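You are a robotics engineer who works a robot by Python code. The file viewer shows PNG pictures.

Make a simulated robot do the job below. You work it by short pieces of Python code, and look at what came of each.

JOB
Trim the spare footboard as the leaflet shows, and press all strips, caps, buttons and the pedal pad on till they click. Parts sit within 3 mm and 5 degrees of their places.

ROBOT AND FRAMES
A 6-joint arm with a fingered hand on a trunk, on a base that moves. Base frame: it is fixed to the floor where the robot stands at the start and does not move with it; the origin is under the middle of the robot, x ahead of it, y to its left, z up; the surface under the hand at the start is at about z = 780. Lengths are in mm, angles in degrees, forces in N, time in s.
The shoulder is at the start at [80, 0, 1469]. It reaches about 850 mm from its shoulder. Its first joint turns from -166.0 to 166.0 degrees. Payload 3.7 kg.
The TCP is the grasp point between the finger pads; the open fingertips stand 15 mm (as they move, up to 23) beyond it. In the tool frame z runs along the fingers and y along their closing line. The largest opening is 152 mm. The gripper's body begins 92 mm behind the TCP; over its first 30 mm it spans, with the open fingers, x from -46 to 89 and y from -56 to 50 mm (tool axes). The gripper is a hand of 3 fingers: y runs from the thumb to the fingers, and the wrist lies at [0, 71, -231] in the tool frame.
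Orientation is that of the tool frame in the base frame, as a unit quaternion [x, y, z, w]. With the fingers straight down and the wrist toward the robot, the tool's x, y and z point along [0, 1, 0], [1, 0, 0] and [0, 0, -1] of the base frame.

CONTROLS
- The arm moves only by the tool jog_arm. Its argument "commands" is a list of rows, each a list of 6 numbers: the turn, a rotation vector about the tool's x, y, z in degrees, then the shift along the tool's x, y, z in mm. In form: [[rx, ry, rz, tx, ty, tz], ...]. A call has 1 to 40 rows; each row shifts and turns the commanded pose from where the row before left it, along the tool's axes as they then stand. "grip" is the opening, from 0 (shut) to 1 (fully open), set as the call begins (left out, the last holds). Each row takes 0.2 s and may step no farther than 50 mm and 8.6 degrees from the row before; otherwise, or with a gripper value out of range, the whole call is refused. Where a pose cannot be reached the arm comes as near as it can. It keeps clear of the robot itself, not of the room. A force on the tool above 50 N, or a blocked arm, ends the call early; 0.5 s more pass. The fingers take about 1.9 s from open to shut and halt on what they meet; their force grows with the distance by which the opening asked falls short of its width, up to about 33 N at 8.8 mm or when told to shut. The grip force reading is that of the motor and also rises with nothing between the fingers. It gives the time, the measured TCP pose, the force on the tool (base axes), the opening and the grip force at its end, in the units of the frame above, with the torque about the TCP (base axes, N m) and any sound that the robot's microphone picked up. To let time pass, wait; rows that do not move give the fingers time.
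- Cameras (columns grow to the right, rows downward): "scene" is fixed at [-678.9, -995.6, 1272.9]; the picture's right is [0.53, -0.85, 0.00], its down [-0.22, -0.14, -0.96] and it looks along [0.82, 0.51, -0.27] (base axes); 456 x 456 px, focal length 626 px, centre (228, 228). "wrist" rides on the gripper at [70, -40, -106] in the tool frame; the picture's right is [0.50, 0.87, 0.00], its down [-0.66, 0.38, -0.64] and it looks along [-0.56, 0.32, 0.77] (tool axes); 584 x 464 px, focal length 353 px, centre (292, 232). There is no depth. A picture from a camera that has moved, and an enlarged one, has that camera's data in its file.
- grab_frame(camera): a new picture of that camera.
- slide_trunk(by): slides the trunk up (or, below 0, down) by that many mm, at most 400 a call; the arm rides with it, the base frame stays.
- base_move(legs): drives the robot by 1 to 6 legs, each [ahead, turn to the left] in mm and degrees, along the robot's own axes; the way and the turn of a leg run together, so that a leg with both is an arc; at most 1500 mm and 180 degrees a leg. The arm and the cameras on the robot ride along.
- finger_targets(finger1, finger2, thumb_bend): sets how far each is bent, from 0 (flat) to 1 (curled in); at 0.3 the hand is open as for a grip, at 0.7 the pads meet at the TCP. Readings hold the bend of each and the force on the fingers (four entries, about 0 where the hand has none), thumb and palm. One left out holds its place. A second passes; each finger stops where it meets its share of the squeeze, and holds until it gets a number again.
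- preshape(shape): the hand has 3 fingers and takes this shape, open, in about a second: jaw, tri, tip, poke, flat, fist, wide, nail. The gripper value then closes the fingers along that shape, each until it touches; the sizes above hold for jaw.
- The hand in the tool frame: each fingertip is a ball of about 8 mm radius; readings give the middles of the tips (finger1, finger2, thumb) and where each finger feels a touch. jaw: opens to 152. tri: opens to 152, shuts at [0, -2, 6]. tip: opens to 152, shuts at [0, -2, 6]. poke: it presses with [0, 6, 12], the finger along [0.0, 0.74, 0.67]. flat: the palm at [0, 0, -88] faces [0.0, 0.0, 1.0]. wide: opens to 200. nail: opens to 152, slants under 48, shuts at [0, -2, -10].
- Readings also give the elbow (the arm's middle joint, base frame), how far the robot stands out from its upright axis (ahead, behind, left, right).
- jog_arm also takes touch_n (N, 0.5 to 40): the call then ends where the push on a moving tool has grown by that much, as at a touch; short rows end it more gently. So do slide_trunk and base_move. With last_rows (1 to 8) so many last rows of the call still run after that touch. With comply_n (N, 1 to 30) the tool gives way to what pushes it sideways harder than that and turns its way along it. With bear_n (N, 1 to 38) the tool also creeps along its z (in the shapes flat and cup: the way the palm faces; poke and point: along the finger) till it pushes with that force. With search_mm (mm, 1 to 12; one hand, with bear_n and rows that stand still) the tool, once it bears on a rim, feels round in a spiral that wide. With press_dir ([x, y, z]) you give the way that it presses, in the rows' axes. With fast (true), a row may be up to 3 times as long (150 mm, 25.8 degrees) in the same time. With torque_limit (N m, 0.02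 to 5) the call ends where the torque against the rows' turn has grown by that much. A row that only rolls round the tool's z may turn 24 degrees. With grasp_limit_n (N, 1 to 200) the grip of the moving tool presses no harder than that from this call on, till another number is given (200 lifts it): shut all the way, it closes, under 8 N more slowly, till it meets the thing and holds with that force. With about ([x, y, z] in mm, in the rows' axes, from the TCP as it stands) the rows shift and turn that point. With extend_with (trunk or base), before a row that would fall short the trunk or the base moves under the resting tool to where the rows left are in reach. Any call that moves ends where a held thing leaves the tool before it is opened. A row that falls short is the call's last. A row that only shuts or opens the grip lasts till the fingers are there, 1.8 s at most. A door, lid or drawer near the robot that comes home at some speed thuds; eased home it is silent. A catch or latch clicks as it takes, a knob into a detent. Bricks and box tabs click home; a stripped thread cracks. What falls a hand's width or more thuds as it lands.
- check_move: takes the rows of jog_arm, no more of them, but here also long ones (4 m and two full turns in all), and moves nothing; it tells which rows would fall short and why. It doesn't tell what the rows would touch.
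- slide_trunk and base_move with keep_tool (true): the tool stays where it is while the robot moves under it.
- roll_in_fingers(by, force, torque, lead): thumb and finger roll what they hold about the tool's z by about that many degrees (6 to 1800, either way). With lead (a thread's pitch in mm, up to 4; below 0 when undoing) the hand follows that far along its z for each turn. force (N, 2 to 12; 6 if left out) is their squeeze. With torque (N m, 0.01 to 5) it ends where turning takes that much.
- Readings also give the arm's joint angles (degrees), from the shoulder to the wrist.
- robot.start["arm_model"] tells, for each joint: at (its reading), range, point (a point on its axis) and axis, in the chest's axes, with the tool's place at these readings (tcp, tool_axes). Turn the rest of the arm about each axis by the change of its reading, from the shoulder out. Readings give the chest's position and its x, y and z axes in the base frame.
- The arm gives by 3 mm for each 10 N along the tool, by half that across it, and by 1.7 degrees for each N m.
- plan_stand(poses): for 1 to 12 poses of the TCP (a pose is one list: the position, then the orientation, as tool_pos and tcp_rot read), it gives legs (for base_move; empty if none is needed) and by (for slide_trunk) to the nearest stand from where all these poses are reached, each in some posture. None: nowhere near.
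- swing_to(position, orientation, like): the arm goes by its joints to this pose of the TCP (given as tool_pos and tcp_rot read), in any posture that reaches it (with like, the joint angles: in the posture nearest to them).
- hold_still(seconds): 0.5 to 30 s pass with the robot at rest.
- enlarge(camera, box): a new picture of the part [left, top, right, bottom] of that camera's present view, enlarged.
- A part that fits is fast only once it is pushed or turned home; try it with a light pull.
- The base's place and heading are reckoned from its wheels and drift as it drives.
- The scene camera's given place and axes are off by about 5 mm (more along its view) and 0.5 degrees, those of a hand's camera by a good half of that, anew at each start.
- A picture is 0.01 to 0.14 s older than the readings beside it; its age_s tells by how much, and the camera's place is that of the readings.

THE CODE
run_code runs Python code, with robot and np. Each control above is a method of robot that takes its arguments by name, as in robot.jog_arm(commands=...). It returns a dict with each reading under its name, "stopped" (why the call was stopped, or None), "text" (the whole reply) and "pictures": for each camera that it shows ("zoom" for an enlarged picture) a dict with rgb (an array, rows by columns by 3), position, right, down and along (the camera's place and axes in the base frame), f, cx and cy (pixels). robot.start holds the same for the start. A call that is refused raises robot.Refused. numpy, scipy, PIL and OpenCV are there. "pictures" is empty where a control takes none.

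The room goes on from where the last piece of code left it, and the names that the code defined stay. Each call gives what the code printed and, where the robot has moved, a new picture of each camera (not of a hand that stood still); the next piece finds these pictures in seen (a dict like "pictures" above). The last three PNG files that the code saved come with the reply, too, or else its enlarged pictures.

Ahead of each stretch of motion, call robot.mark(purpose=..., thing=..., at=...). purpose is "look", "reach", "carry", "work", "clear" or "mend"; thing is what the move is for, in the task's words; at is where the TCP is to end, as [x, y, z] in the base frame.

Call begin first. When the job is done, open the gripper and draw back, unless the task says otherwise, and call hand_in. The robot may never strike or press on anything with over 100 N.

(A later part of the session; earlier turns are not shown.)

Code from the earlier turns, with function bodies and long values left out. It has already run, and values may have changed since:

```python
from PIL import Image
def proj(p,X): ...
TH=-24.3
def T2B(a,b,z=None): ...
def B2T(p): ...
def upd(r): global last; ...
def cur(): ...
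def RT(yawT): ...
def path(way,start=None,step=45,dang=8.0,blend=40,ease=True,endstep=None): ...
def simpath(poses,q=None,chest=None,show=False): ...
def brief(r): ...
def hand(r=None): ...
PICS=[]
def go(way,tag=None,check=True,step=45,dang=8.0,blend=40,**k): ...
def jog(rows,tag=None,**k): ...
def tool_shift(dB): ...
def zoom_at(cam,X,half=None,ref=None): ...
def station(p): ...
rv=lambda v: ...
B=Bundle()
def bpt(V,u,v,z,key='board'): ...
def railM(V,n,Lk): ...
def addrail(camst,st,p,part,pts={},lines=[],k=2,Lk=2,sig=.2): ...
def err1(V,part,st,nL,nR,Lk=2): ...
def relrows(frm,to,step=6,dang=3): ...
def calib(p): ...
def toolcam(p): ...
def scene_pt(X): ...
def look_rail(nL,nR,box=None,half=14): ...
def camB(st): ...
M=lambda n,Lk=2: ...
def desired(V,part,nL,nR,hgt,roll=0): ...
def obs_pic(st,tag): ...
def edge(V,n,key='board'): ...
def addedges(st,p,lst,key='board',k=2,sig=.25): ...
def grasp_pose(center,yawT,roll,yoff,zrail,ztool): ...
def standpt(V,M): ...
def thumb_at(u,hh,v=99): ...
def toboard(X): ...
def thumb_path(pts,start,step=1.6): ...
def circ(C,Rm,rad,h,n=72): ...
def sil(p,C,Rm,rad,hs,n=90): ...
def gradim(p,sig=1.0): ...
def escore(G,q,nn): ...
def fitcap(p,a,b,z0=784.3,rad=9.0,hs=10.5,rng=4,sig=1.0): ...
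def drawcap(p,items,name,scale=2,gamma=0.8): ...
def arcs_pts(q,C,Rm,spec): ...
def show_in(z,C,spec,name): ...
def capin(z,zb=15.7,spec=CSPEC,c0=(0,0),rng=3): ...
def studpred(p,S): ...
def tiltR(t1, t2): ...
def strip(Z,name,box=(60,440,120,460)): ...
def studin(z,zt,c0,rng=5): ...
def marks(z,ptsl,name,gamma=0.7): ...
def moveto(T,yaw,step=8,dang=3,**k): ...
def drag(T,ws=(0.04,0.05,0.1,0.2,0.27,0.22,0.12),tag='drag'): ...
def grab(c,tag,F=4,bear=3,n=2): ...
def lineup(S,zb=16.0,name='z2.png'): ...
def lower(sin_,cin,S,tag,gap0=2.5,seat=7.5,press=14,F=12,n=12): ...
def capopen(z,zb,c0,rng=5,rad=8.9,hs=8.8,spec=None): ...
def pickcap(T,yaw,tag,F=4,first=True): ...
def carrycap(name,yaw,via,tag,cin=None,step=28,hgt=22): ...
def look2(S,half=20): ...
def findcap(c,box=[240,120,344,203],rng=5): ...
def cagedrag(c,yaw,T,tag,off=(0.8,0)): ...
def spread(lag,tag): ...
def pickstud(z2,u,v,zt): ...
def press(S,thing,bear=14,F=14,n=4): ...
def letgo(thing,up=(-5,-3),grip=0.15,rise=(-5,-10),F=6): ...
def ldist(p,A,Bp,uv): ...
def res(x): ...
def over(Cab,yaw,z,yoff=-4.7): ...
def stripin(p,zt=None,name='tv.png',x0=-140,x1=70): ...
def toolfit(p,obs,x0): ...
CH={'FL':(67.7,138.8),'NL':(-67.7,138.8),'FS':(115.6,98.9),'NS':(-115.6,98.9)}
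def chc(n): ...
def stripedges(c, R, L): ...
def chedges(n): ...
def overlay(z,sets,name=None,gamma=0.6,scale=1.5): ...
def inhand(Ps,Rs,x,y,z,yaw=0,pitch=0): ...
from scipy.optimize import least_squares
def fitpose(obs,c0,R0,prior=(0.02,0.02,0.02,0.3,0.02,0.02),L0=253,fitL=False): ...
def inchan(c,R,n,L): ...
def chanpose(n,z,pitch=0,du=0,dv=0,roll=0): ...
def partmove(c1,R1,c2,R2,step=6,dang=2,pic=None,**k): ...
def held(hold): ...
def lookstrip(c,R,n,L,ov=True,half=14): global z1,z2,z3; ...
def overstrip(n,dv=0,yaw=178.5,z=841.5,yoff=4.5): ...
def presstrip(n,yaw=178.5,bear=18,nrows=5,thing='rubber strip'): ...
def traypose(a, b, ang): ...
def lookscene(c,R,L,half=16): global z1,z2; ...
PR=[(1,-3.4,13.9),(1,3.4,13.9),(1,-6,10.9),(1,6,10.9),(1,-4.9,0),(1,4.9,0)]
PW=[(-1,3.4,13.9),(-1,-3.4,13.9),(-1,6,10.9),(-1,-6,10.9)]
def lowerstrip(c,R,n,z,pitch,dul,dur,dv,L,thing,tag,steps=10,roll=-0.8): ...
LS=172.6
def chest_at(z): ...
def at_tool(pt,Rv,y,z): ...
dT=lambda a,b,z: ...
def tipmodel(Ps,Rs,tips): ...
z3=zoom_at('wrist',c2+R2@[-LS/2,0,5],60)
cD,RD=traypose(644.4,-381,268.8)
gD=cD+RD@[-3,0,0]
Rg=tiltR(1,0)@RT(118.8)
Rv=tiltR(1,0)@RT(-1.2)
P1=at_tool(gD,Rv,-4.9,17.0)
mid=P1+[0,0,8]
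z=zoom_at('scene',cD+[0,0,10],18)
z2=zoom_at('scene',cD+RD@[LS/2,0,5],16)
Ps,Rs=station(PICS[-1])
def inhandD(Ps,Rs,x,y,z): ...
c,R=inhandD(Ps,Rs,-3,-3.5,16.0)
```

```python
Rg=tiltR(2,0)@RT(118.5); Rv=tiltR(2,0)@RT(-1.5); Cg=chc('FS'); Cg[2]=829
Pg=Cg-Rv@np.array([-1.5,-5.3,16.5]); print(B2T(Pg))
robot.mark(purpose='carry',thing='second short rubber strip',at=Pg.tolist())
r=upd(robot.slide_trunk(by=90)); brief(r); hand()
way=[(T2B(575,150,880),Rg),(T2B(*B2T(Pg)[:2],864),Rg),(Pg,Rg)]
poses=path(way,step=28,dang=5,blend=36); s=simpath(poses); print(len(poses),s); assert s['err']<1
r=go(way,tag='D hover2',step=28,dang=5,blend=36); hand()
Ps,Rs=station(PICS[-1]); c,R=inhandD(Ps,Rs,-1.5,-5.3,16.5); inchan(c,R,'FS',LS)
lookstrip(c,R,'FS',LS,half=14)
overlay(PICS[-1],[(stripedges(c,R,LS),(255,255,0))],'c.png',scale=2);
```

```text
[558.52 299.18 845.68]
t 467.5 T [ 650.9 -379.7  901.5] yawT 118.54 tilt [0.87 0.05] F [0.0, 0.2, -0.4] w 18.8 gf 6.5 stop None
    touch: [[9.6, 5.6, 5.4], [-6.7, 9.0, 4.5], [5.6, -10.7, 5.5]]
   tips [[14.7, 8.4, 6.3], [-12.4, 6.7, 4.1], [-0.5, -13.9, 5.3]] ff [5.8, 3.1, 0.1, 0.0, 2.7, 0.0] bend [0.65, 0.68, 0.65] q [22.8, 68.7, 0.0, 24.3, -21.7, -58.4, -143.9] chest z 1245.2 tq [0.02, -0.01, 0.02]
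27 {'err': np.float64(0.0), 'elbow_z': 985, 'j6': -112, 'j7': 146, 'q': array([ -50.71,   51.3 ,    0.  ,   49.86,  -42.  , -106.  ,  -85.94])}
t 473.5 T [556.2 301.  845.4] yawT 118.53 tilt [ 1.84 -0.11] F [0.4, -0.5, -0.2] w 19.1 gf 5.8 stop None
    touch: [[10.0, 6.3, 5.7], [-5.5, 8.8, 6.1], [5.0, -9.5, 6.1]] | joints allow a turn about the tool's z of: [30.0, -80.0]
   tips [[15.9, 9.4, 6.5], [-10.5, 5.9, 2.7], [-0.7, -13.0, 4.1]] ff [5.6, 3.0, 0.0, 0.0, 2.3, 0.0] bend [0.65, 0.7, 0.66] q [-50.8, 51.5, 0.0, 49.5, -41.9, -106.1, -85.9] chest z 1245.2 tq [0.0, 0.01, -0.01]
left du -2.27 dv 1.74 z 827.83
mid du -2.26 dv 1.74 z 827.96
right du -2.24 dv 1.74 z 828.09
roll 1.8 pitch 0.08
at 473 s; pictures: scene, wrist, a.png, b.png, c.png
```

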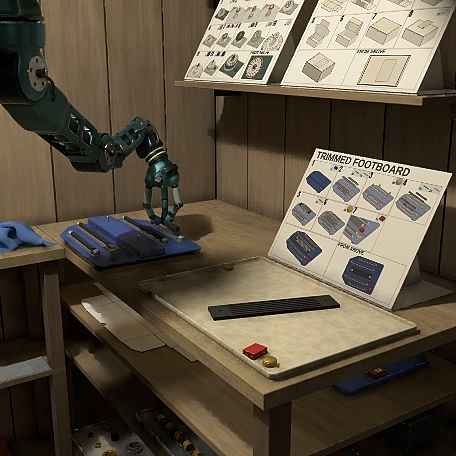

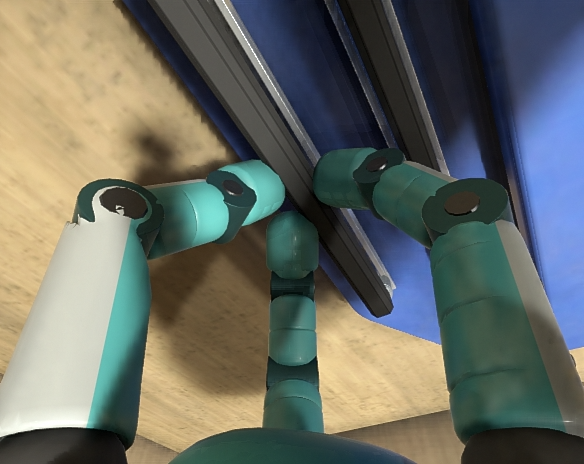

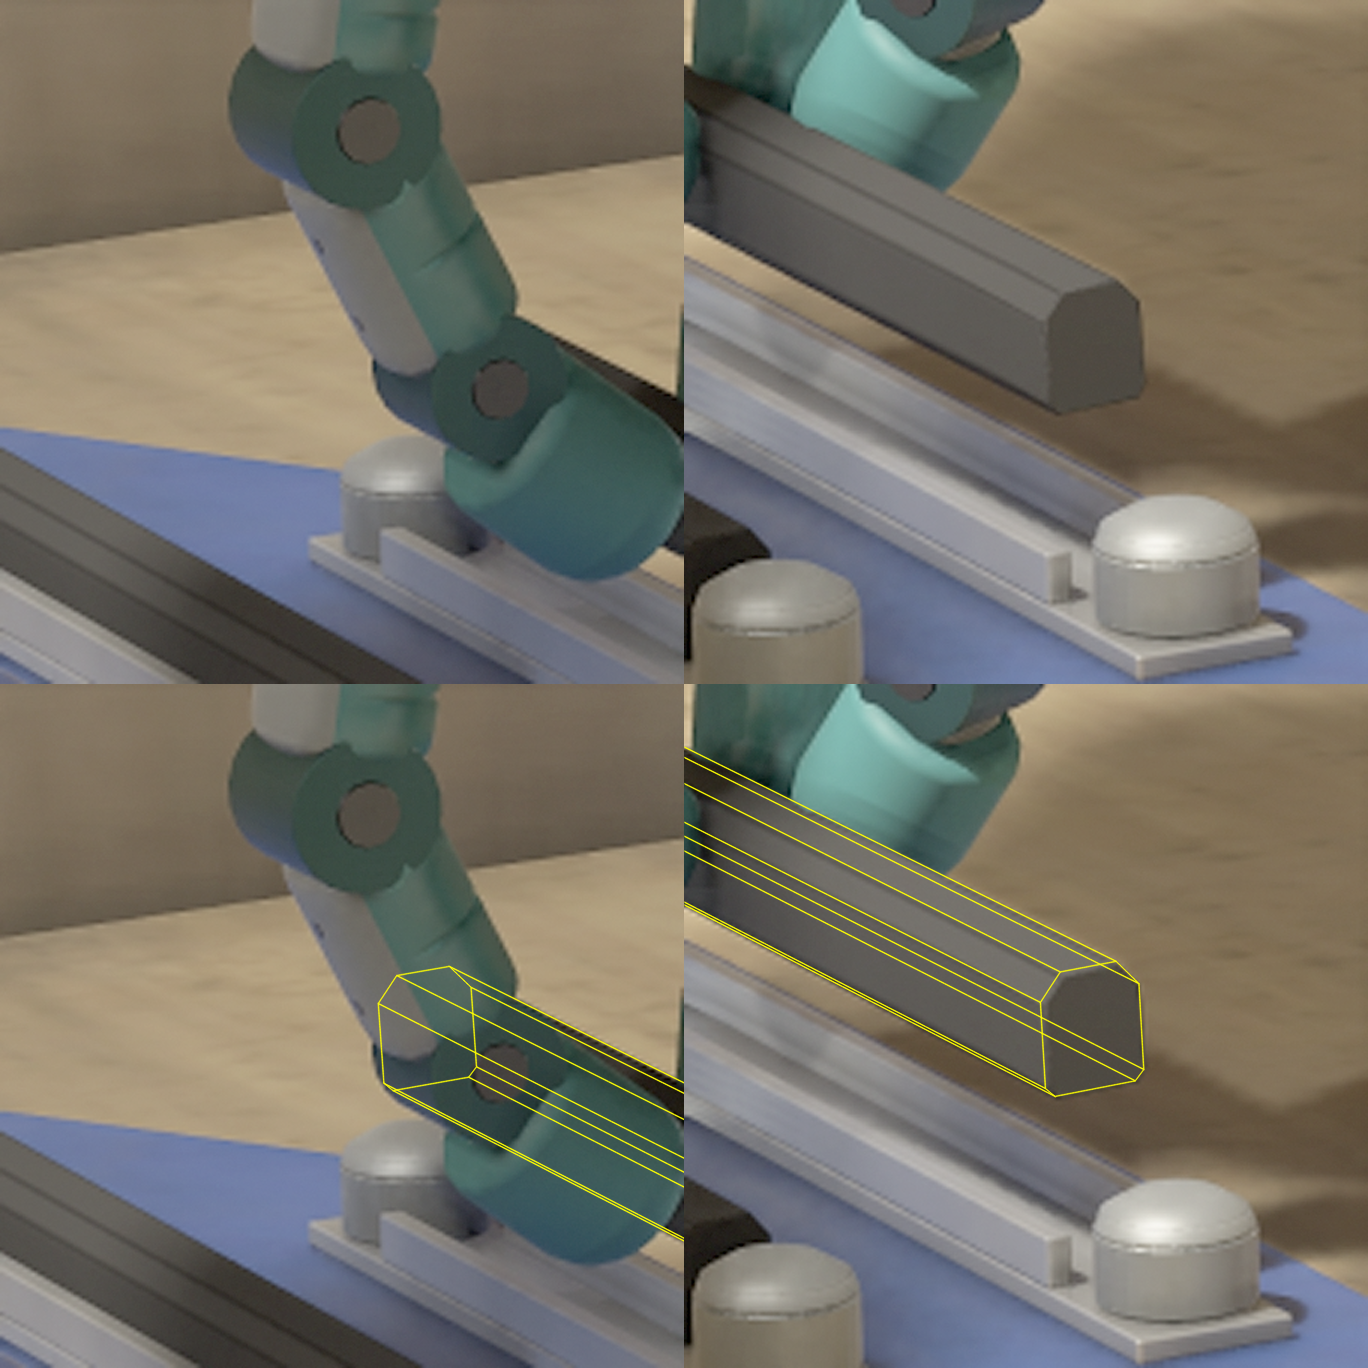

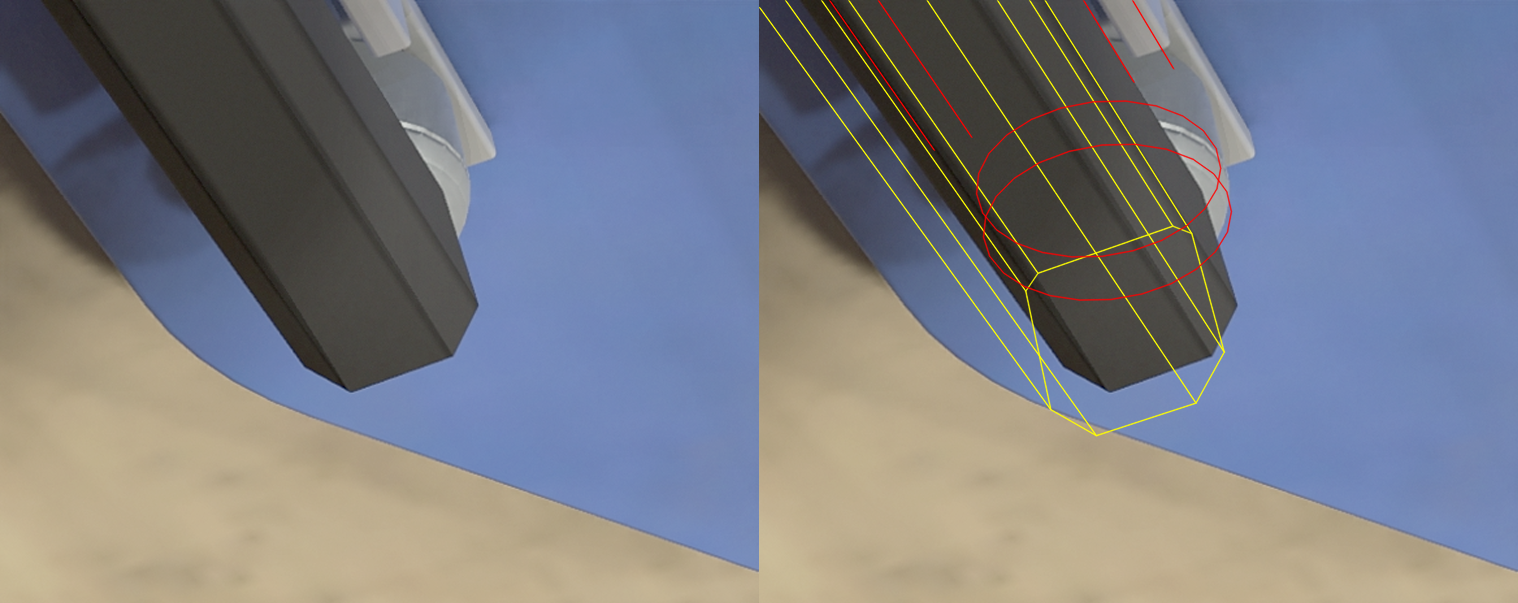

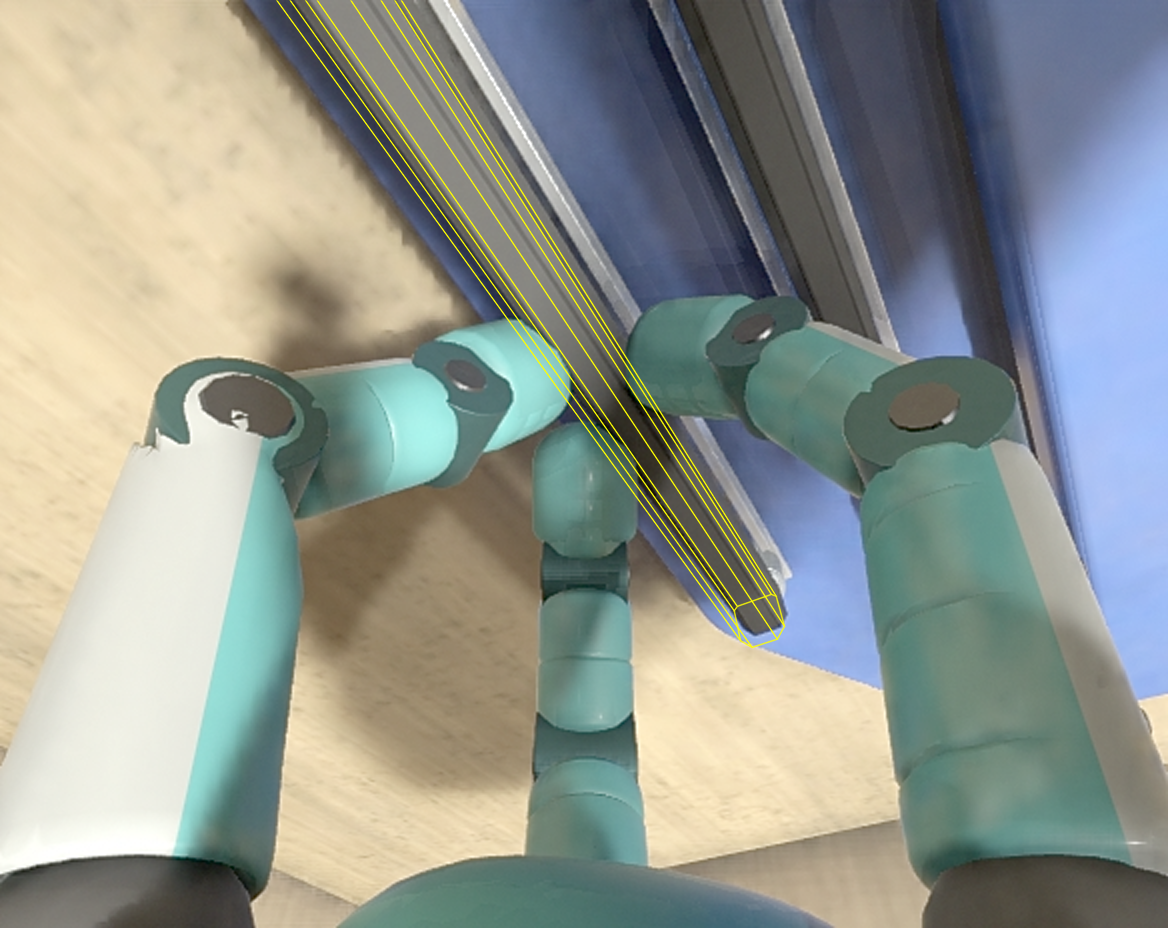

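```python
obs=[(z2,PR,[(380,292),(433,281),(362,319),(455,303),(375,414),(453,398)],1.5),
     (z3,PW,[(351,392),(453,356),(305,367),(479,304)],1.3)]
c1,R1=fitpose(obs,c,R,L0=LS,prior=(0.05,0.05,0.8,0.02,0.02,0.02)); inchan(c1,R1,'FS',LS)
Ps,Rs=station(PICS[-1]); hold=(Rs.T@(c1-Ps),Rs.T@R1); print(hold[0])
c2,R2=chanpose('FS',818.0,pitch=-2.0,dv=0,roll=0.8)
r=partmove(c1,R1,c2,R2,tag='D low'); hand()
c,R=held(hold); inchan(c,R,'FS',LS); lookstrip(c,R,'FS',LS)
```

```text
rms mm 0.15 L 172.6
left du -4.49 dv -1.39 z 827.04
mid du -3.94 dv -1.39 z 827.87
right du -3.39 dv -1.38 z 828.71
roll 2.0 pitch 0.55
[ 8.37 -0.51 16.54]
t 474.2 T [559.1 301.3 835.9] yawT 118.46 tilt [0.78 2.56] F [-0.6, -0.6, 0.1] w 19.1 gf 6.3 stop None
    touch: [[9.7, 6.2, 5.5], [-4.5, 9.0, 5.3], [5.1, -9.2, 6.0]] | joints allow a turn about the tool's z of: [20.0, -80.0]
   tips [[15.9, 9.4, 6.5], [-10.5, 5.9, 2.7], [-0.7, -13.0, 4.1]] ff [5.6, 2.9, 0.0, 0.0, 2.3, 0.1] bend [0.65, 0.7, 0.66] q [-49.4, 51.1, 0.0, 48.8, -38.9, -103.9, -85.2] chest z 1245.2 tq [0.01, -0.04, 0.01]
left du -1.55 dv -0.67 z 822.74
mid du -1.01 dv -0.60 z 819.52
right du -0.47 dv -0.54 z 816.30
roll 0.9 pitch -2.14
at 474 s; pictures: scene, wrist, a.png, b.png
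```

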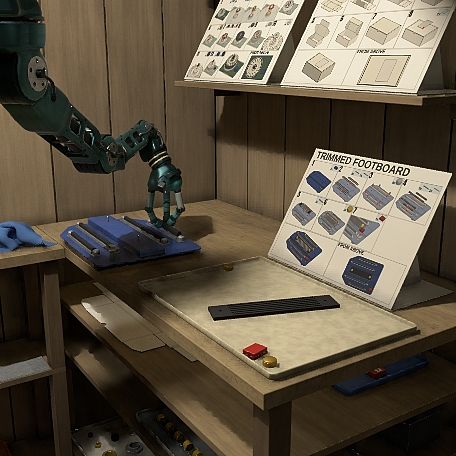

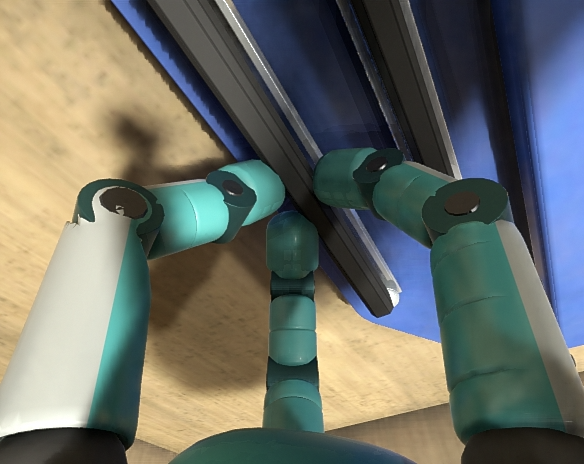

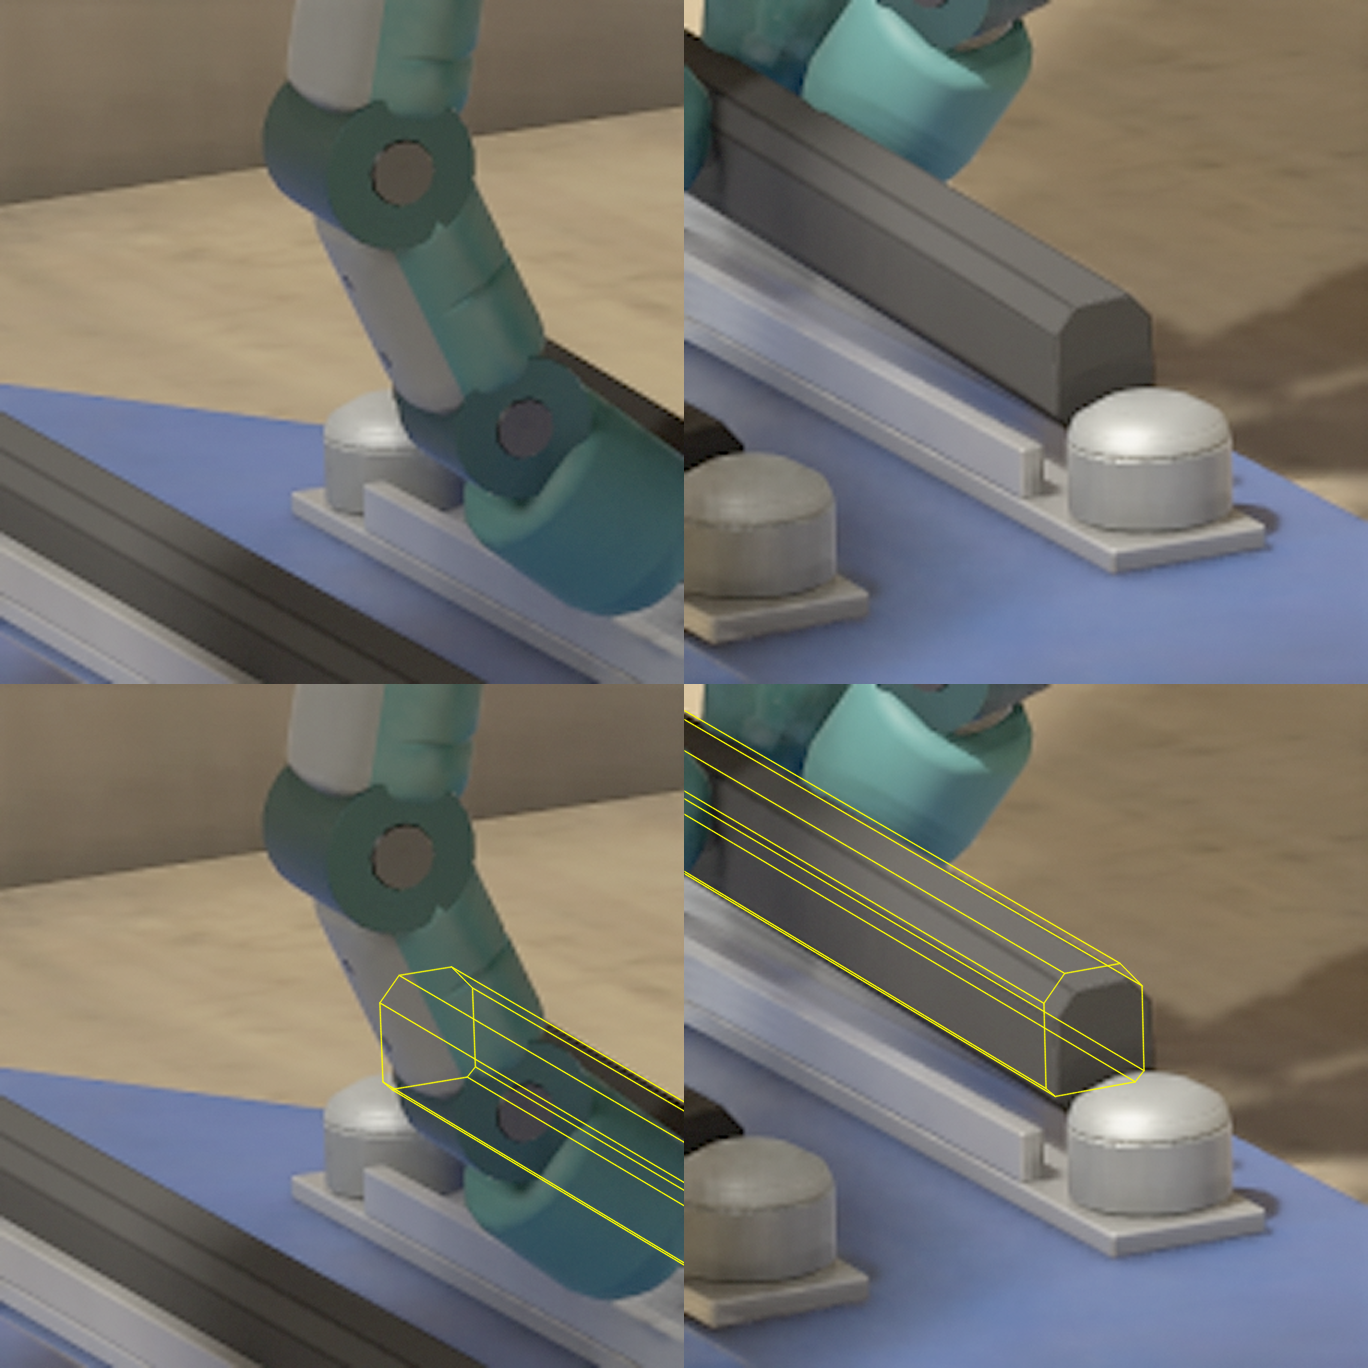

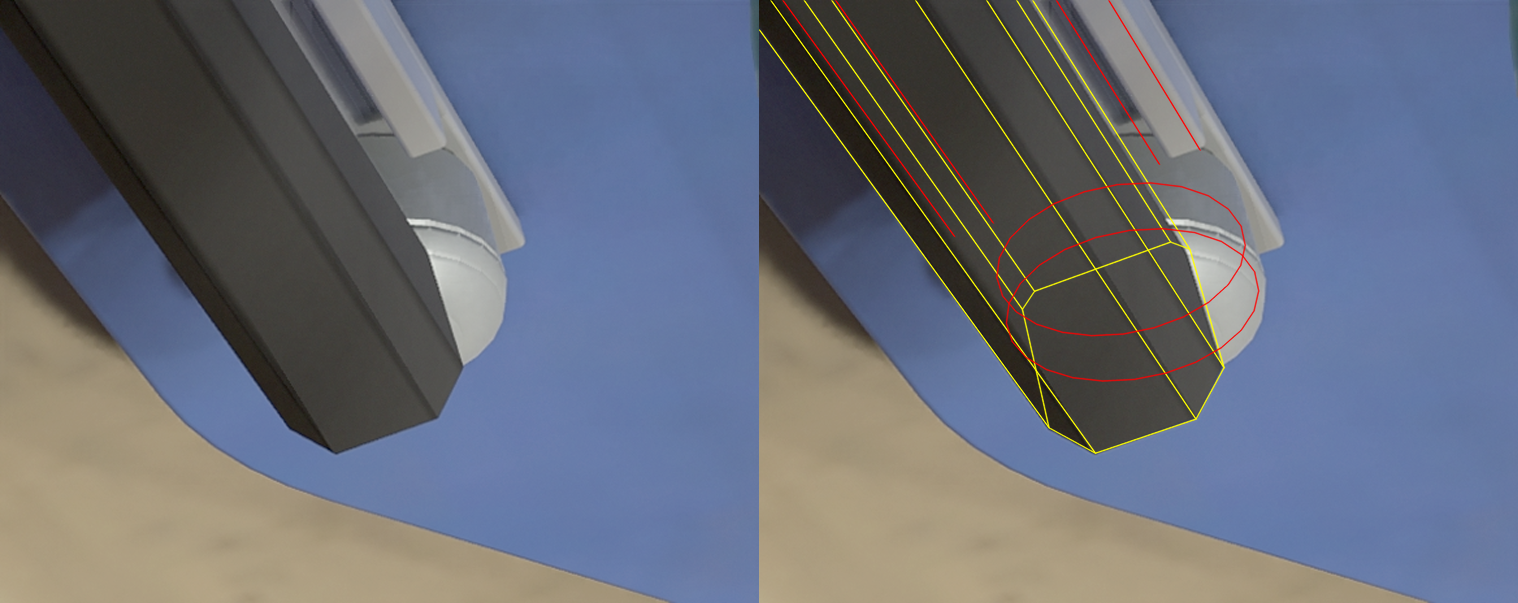

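```python
def offset_fit(c,R,L,sc,wr):
    qs=calib(sc[0]); qw=calib(wr[0]); X=np.array(sc[1],float); X[:,0]*=L/2; W=c+X@R.T
    def res(d):
        a=(proj(qs,W+d)-np.array(sc[2])/1.5)*np.linalg.norm(W[0]-qs['position'])/qs['f']
        Y=np.array(wr[1]); b=(proj(qw,Y-d)-np.array(wr[2])/1.3)*np.linalg.norm(Y[0]-qw['position'])/qw['f']
        return np.r_[a.ravel(),b.ravel(),d*0.1]
    s=least_squares(res,np.zeros(3)); print('rms',np.sqrt(np.mean(s.fun**2)).round(2),'d',(B2T(s.x)-B2T([0,0,0])).round(2)); return s.x
wall=[bpt(B.val,115.6-6.9,197.8-11.3,812.85-804.15),bpt(B.val,115.6-9.4,197.8-11.3,812.85-804.15)]
d=offset_fit(c,R,LS,(z2,PR[:4],[(1075-684,307),(1130-684,296),(1058-684,336),(1151-684,318)]),(z3,wall,[(412,157),(447,146)]))
inchan(c+d,R,'FS',LS)
q=calib(z2); print(proj(q,[bpt(B.val,115.6-6.9,11.3,8.7),bpt(B.val,115.6-9.4,11.3,8.7)])*1.5+[684,0])
```

```text
rms 0.23 d [ 1.04 -0.02 -1.94]
left du -0.51 dv -0.66 z 820.80
mid du 0.03 dv -0.59 z 817.58
right du 0.57 dv -0.53 z 814.36
roll 0.9 pitch -2.14
[[1046.54  445.66]
 [1025.98  449.04]]
at 474 s; pictures: none, as the robot has not moved
```

```python
lowerstrip(c+d,R,'FS',817.0,-2.1,0.0,-0.4,0.0,LS,'second short rubber strip','D down2',steps=8,roll=0.8)
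c,R=held(hold); inchan(c,R,'FS',LS); lookstrip(c,R,'FS',LS)
```

```text
left du -0.00 dv -0.06 z 820.16
mid du -0.20 dv 0.00 z 817.00
right du -0.40 dv 0.06 z 813.84
roll 0.8 pitch -2.1
t 476.1 T [559.8 301.6 827.9] yawT 118.00 tilt [0.94 2.5 ] F [0.0, 0.6, 0.1] w 19.1 gf 6.5 stop None
    touch: [[10.6, 5.9, 5.4], [-5.1, 8.9, 5.5], [5.2, -9.9, 5.6]] | joints allow a turn about the tool's z of: [20.0, -90.0]
   tips [[15.9, 9.4, 6.5], [-10.5, 5.9, 2.7], [-0.7, -13.0, 4.1]] ff [5.5, 3.0, 0.0, 0.0, 2.3, 0.1] bend [0.65, 0.7, 0.66] q [-49.5, 51.4, 0.0, 46.7, -38.6, -102.8, -83.6] chest z 1245.2 tq [0.02, -0.01, 0.01]
left du -0.98 dv 0.71 z 814.65
mid du -1.12 dv 0.77 z 811.51
right du -1.27 dv 0.83 z 808.37
roll 1.0 pitch -2.09
at 476 s; pictures: scene, wrist, a.png, b.png
```

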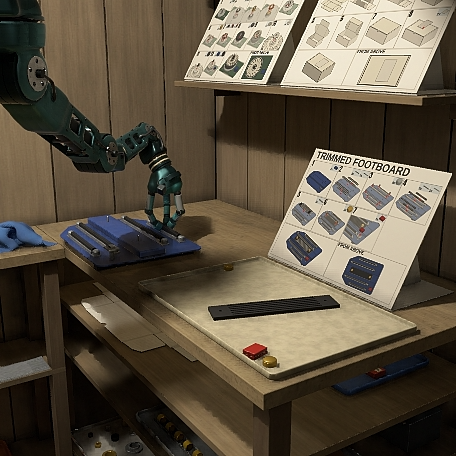

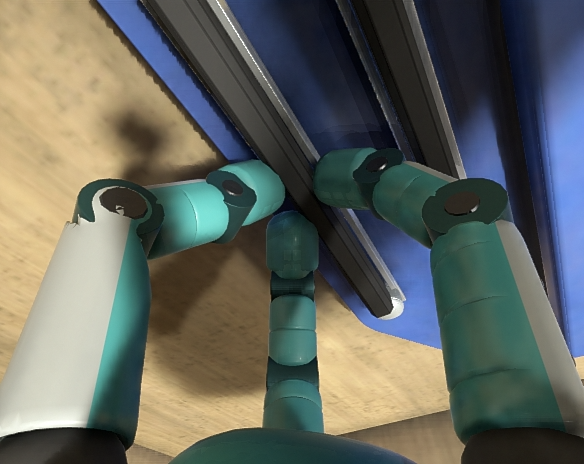

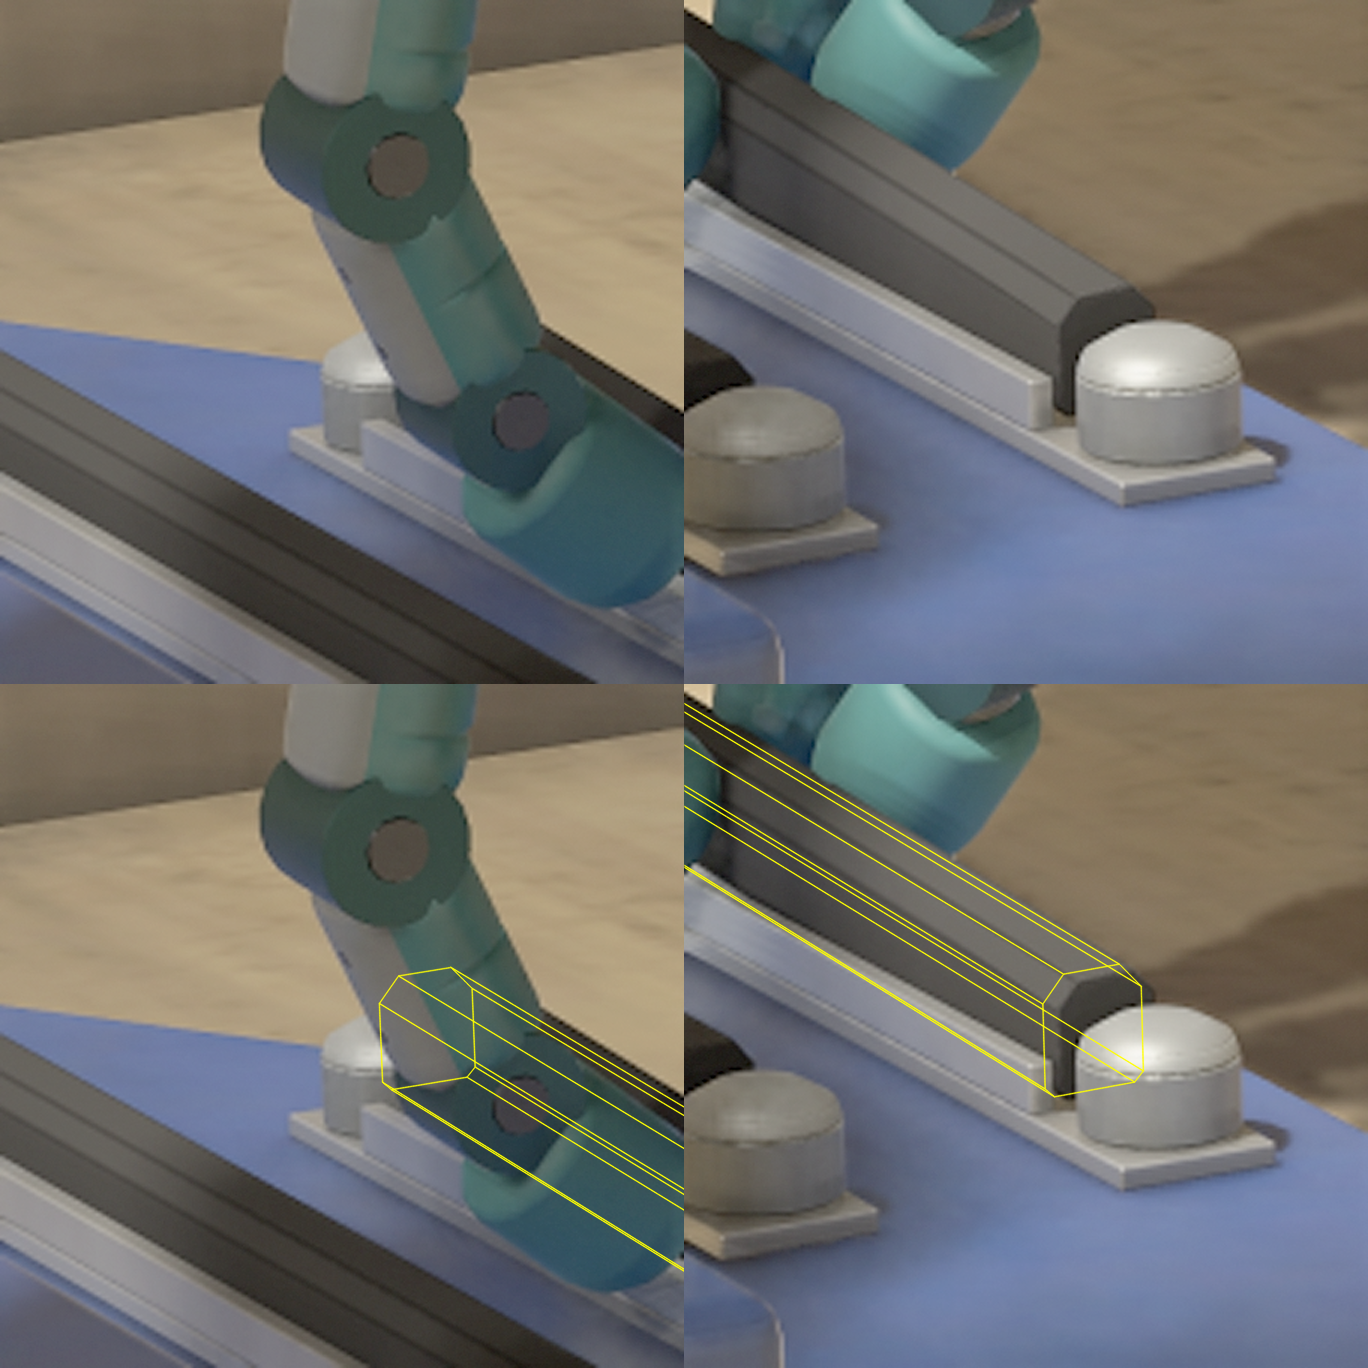

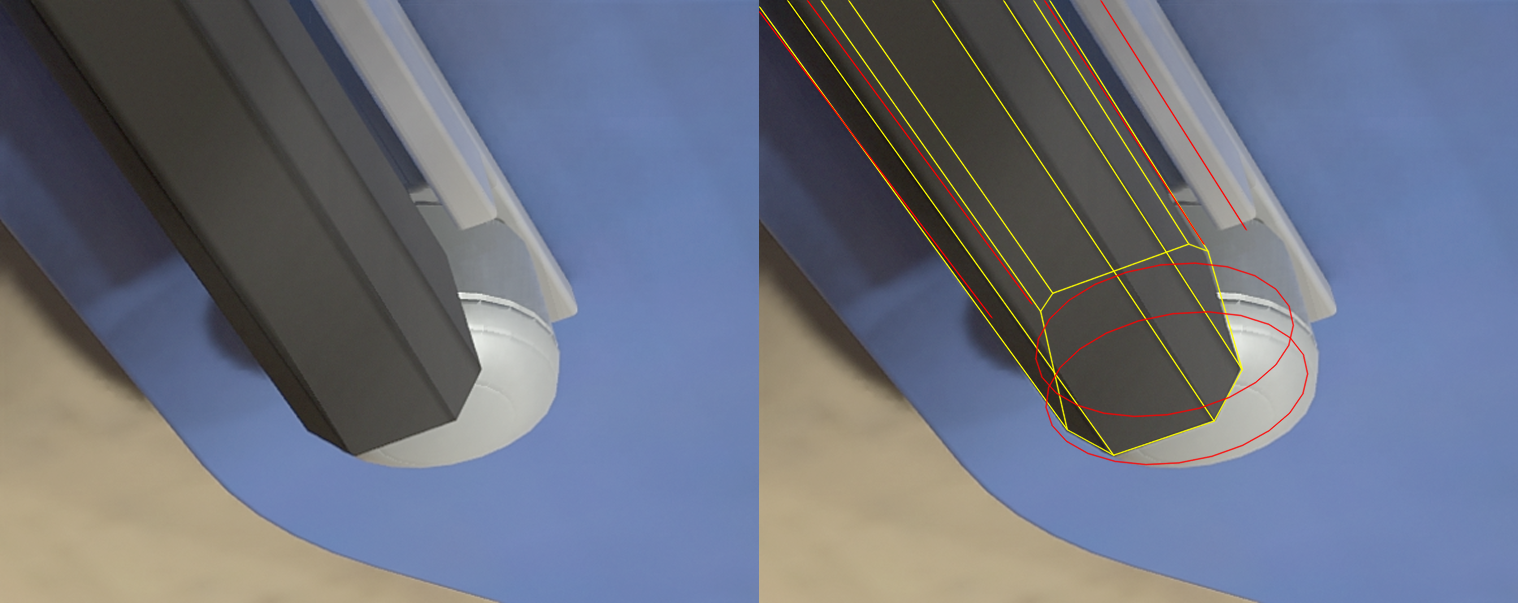

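```python
robot.mark(purpose='clear',thing='second short rubber strip',at=(cur()[0]+[0,0,14]).tolist())
r=jog([[0,0,0,0,0,0]],grip=0.185,grasp_limit_n=12,tag='D released'); hand()
c,R=chanpose('FS',808.4); lookstrip(c,R,'FS',LS)
```

```text
t 477.0 T [559.8 301.6 828.1] yawT 118.00 tilt [0.94 2.5 ] F [0.4, -0.3, -0.8] w 29.7 gf 0.0 stop None
    mean force: [0.04, 0.0, -0.19] | joints allow a turn about the tool's z of: [20.0, -90.0]
   tips [[18.3, 11.3, 5.8], [-19.6, 10.4, 5.8], [0.5, -22.7, 6.2]] ff [0.0, 0.0, 0.1, 0.0, 0.0, 0.0] bend [0.63, 0.63, 0.62] q [-49.5, 51.4, 0.0, 46.7, -38.6, -102.8, -83.6] chest z 1245.2 tq [0.01, -0.03, -0.03]
at 477 s; pictures: scene, wrist, a.png, b.png
```

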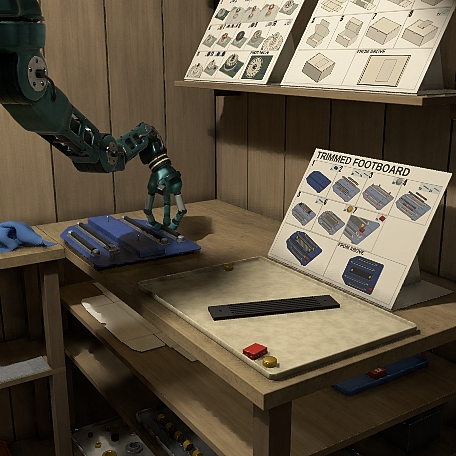

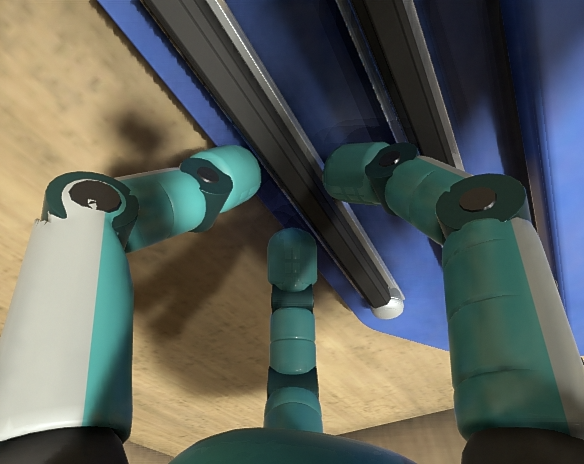

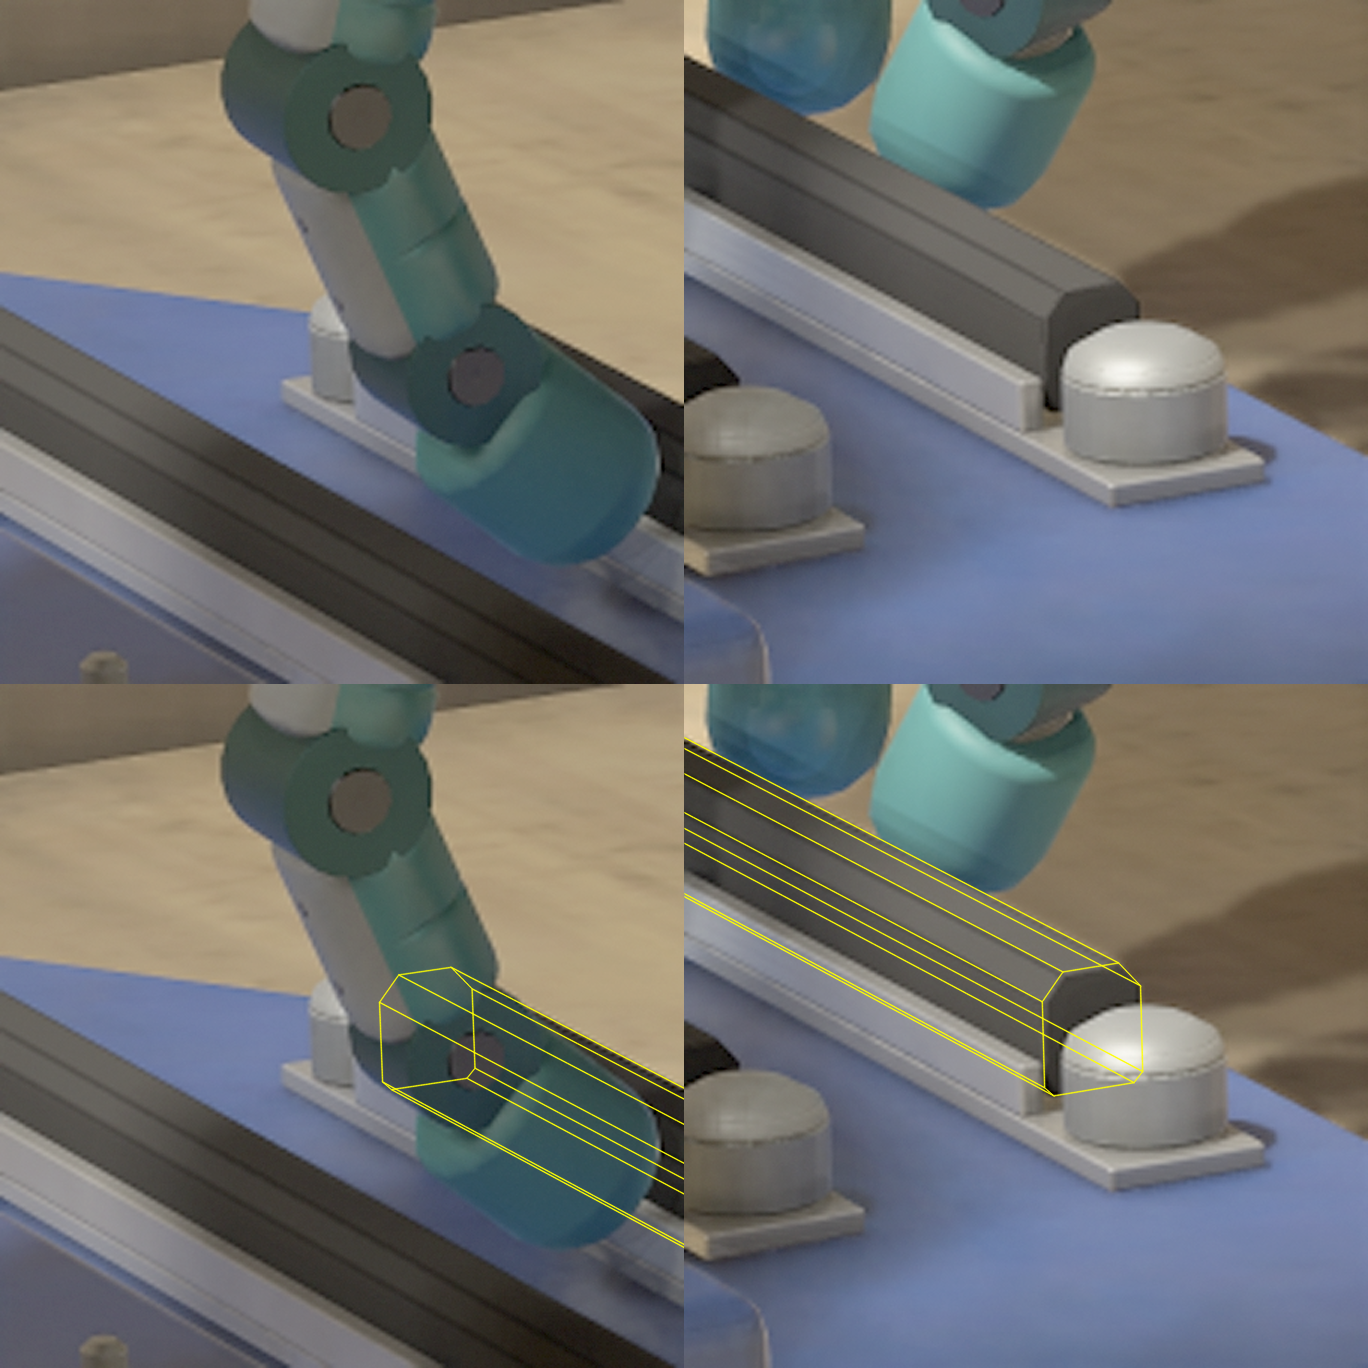

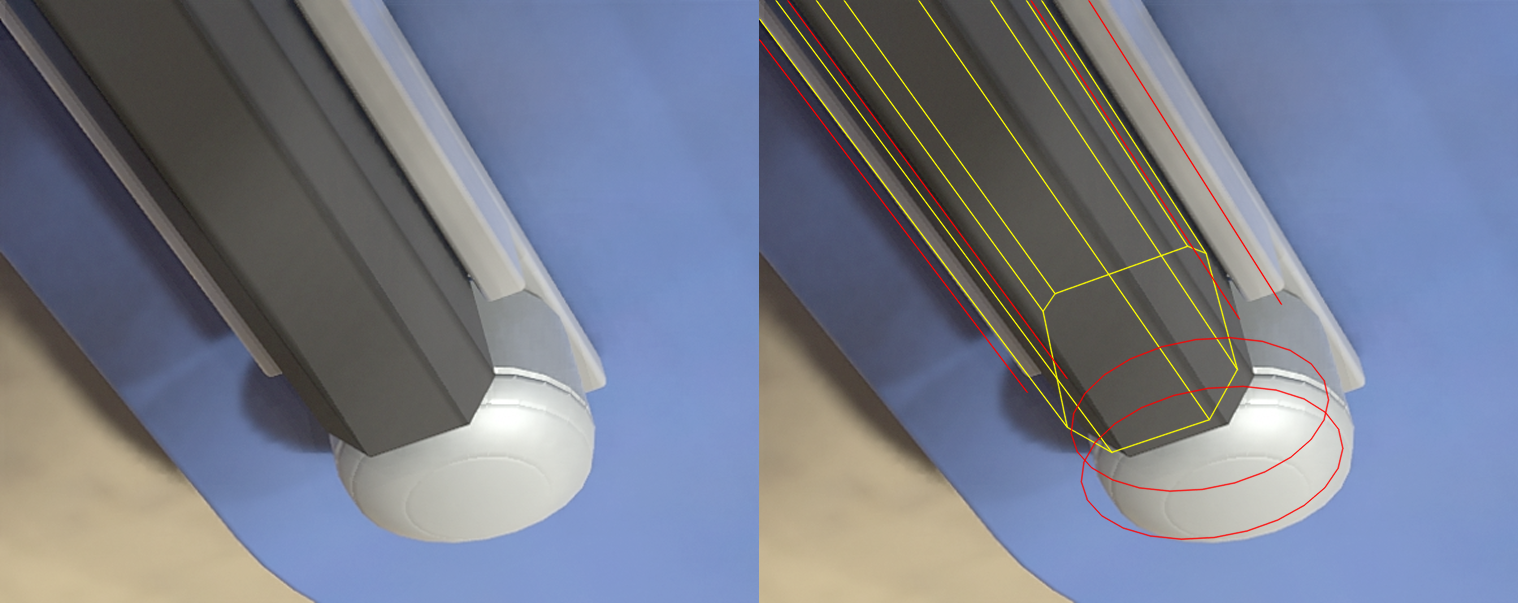

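```python
def overstrip(n,dv=0,yaw=178.5,z=841.5,yoff=4.5):
    R=RT(yaw); P=bpt(B.val,CH[n][0]+(yoff if yaw>150 else -yoff-0.8),CH[n][1]+dv,0); P[2]=z; return P,R
r=presstrip('FS',yaw=118.5,thing='second short rubber strip',bear=16)
c,R=chanpose('FS',807.4); lookstrip(c,R,'FS',LS)
zM1=zoom_at('scene',T2B(400,-222,790),22); zM2=zoom_at('scene',T2B(622,-297,790),22)
Image.fromarray(np.hstack([overlay(zM1,[]),overlay(zM2,[])])).save('m.png')
```

```text
t 477.9 T [559.6 301.2 841.8] yawT 118.00 tilt [0.94 2.5 ] F [-0.4, -0.3, 0.1] w 29.8 gf 0.1 stop None
    joints allow a turn about the tool's z of: [20.0, -90.0]
t 478.9 T [548.9 297.8 841.8] yawT 118.20 tilt [ 0.05 -0.1 ] F [0.5, 0.6, -0.5] w 7.2 gf 0.0 stop None
    joints allow a turn about the tool's z of: [20.0, -80.0]
t 480.3 T [549.7 299.2 837.5] yawT 118.20 tilt [0.57 0.41] F [0.2, 1.1, 15.7] w 0.0 gf 15.8 stop None
    mean force: [1.84, 0.74, 13.1] | joints allow a turn about the tool's z of: [20.0, -80.0] | heard: snap
   tips [[5.0, 3.0, 6.8], [-5.3, 2.6, 5.2], [-0.2, -7.0, 5.7]] ff [0.1, 0.1, 0.0, 0.1, 0.0, 0.0] bend [0.7, 0.71, 0.7] q [-50.5, 51.1, 0.0, 48.3, -40.5, -105.6, -85.2] chest z 1244.2 tq [0.02, -0.07, 0.02]
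ut the tool's z of: [20.0, -80.0]
trunk travel left (down, up): [-605.0, 235.0]
robot x, y, heading: [24.9, -7.0, -33.0]
stands out: [525.0, 268.0, 487.0, 304.0]
chest position: [24.1, -7.7, 1244.2]
chest axes: [[0.8405, -0.5418, 0.0016], [0.5418, 0.8405, 0.0009], [-0.0018, 0.0001, 1.0]]
heard: snap
at 480 s; pictures: scene, wrist, a.png, b.png, m.png
```

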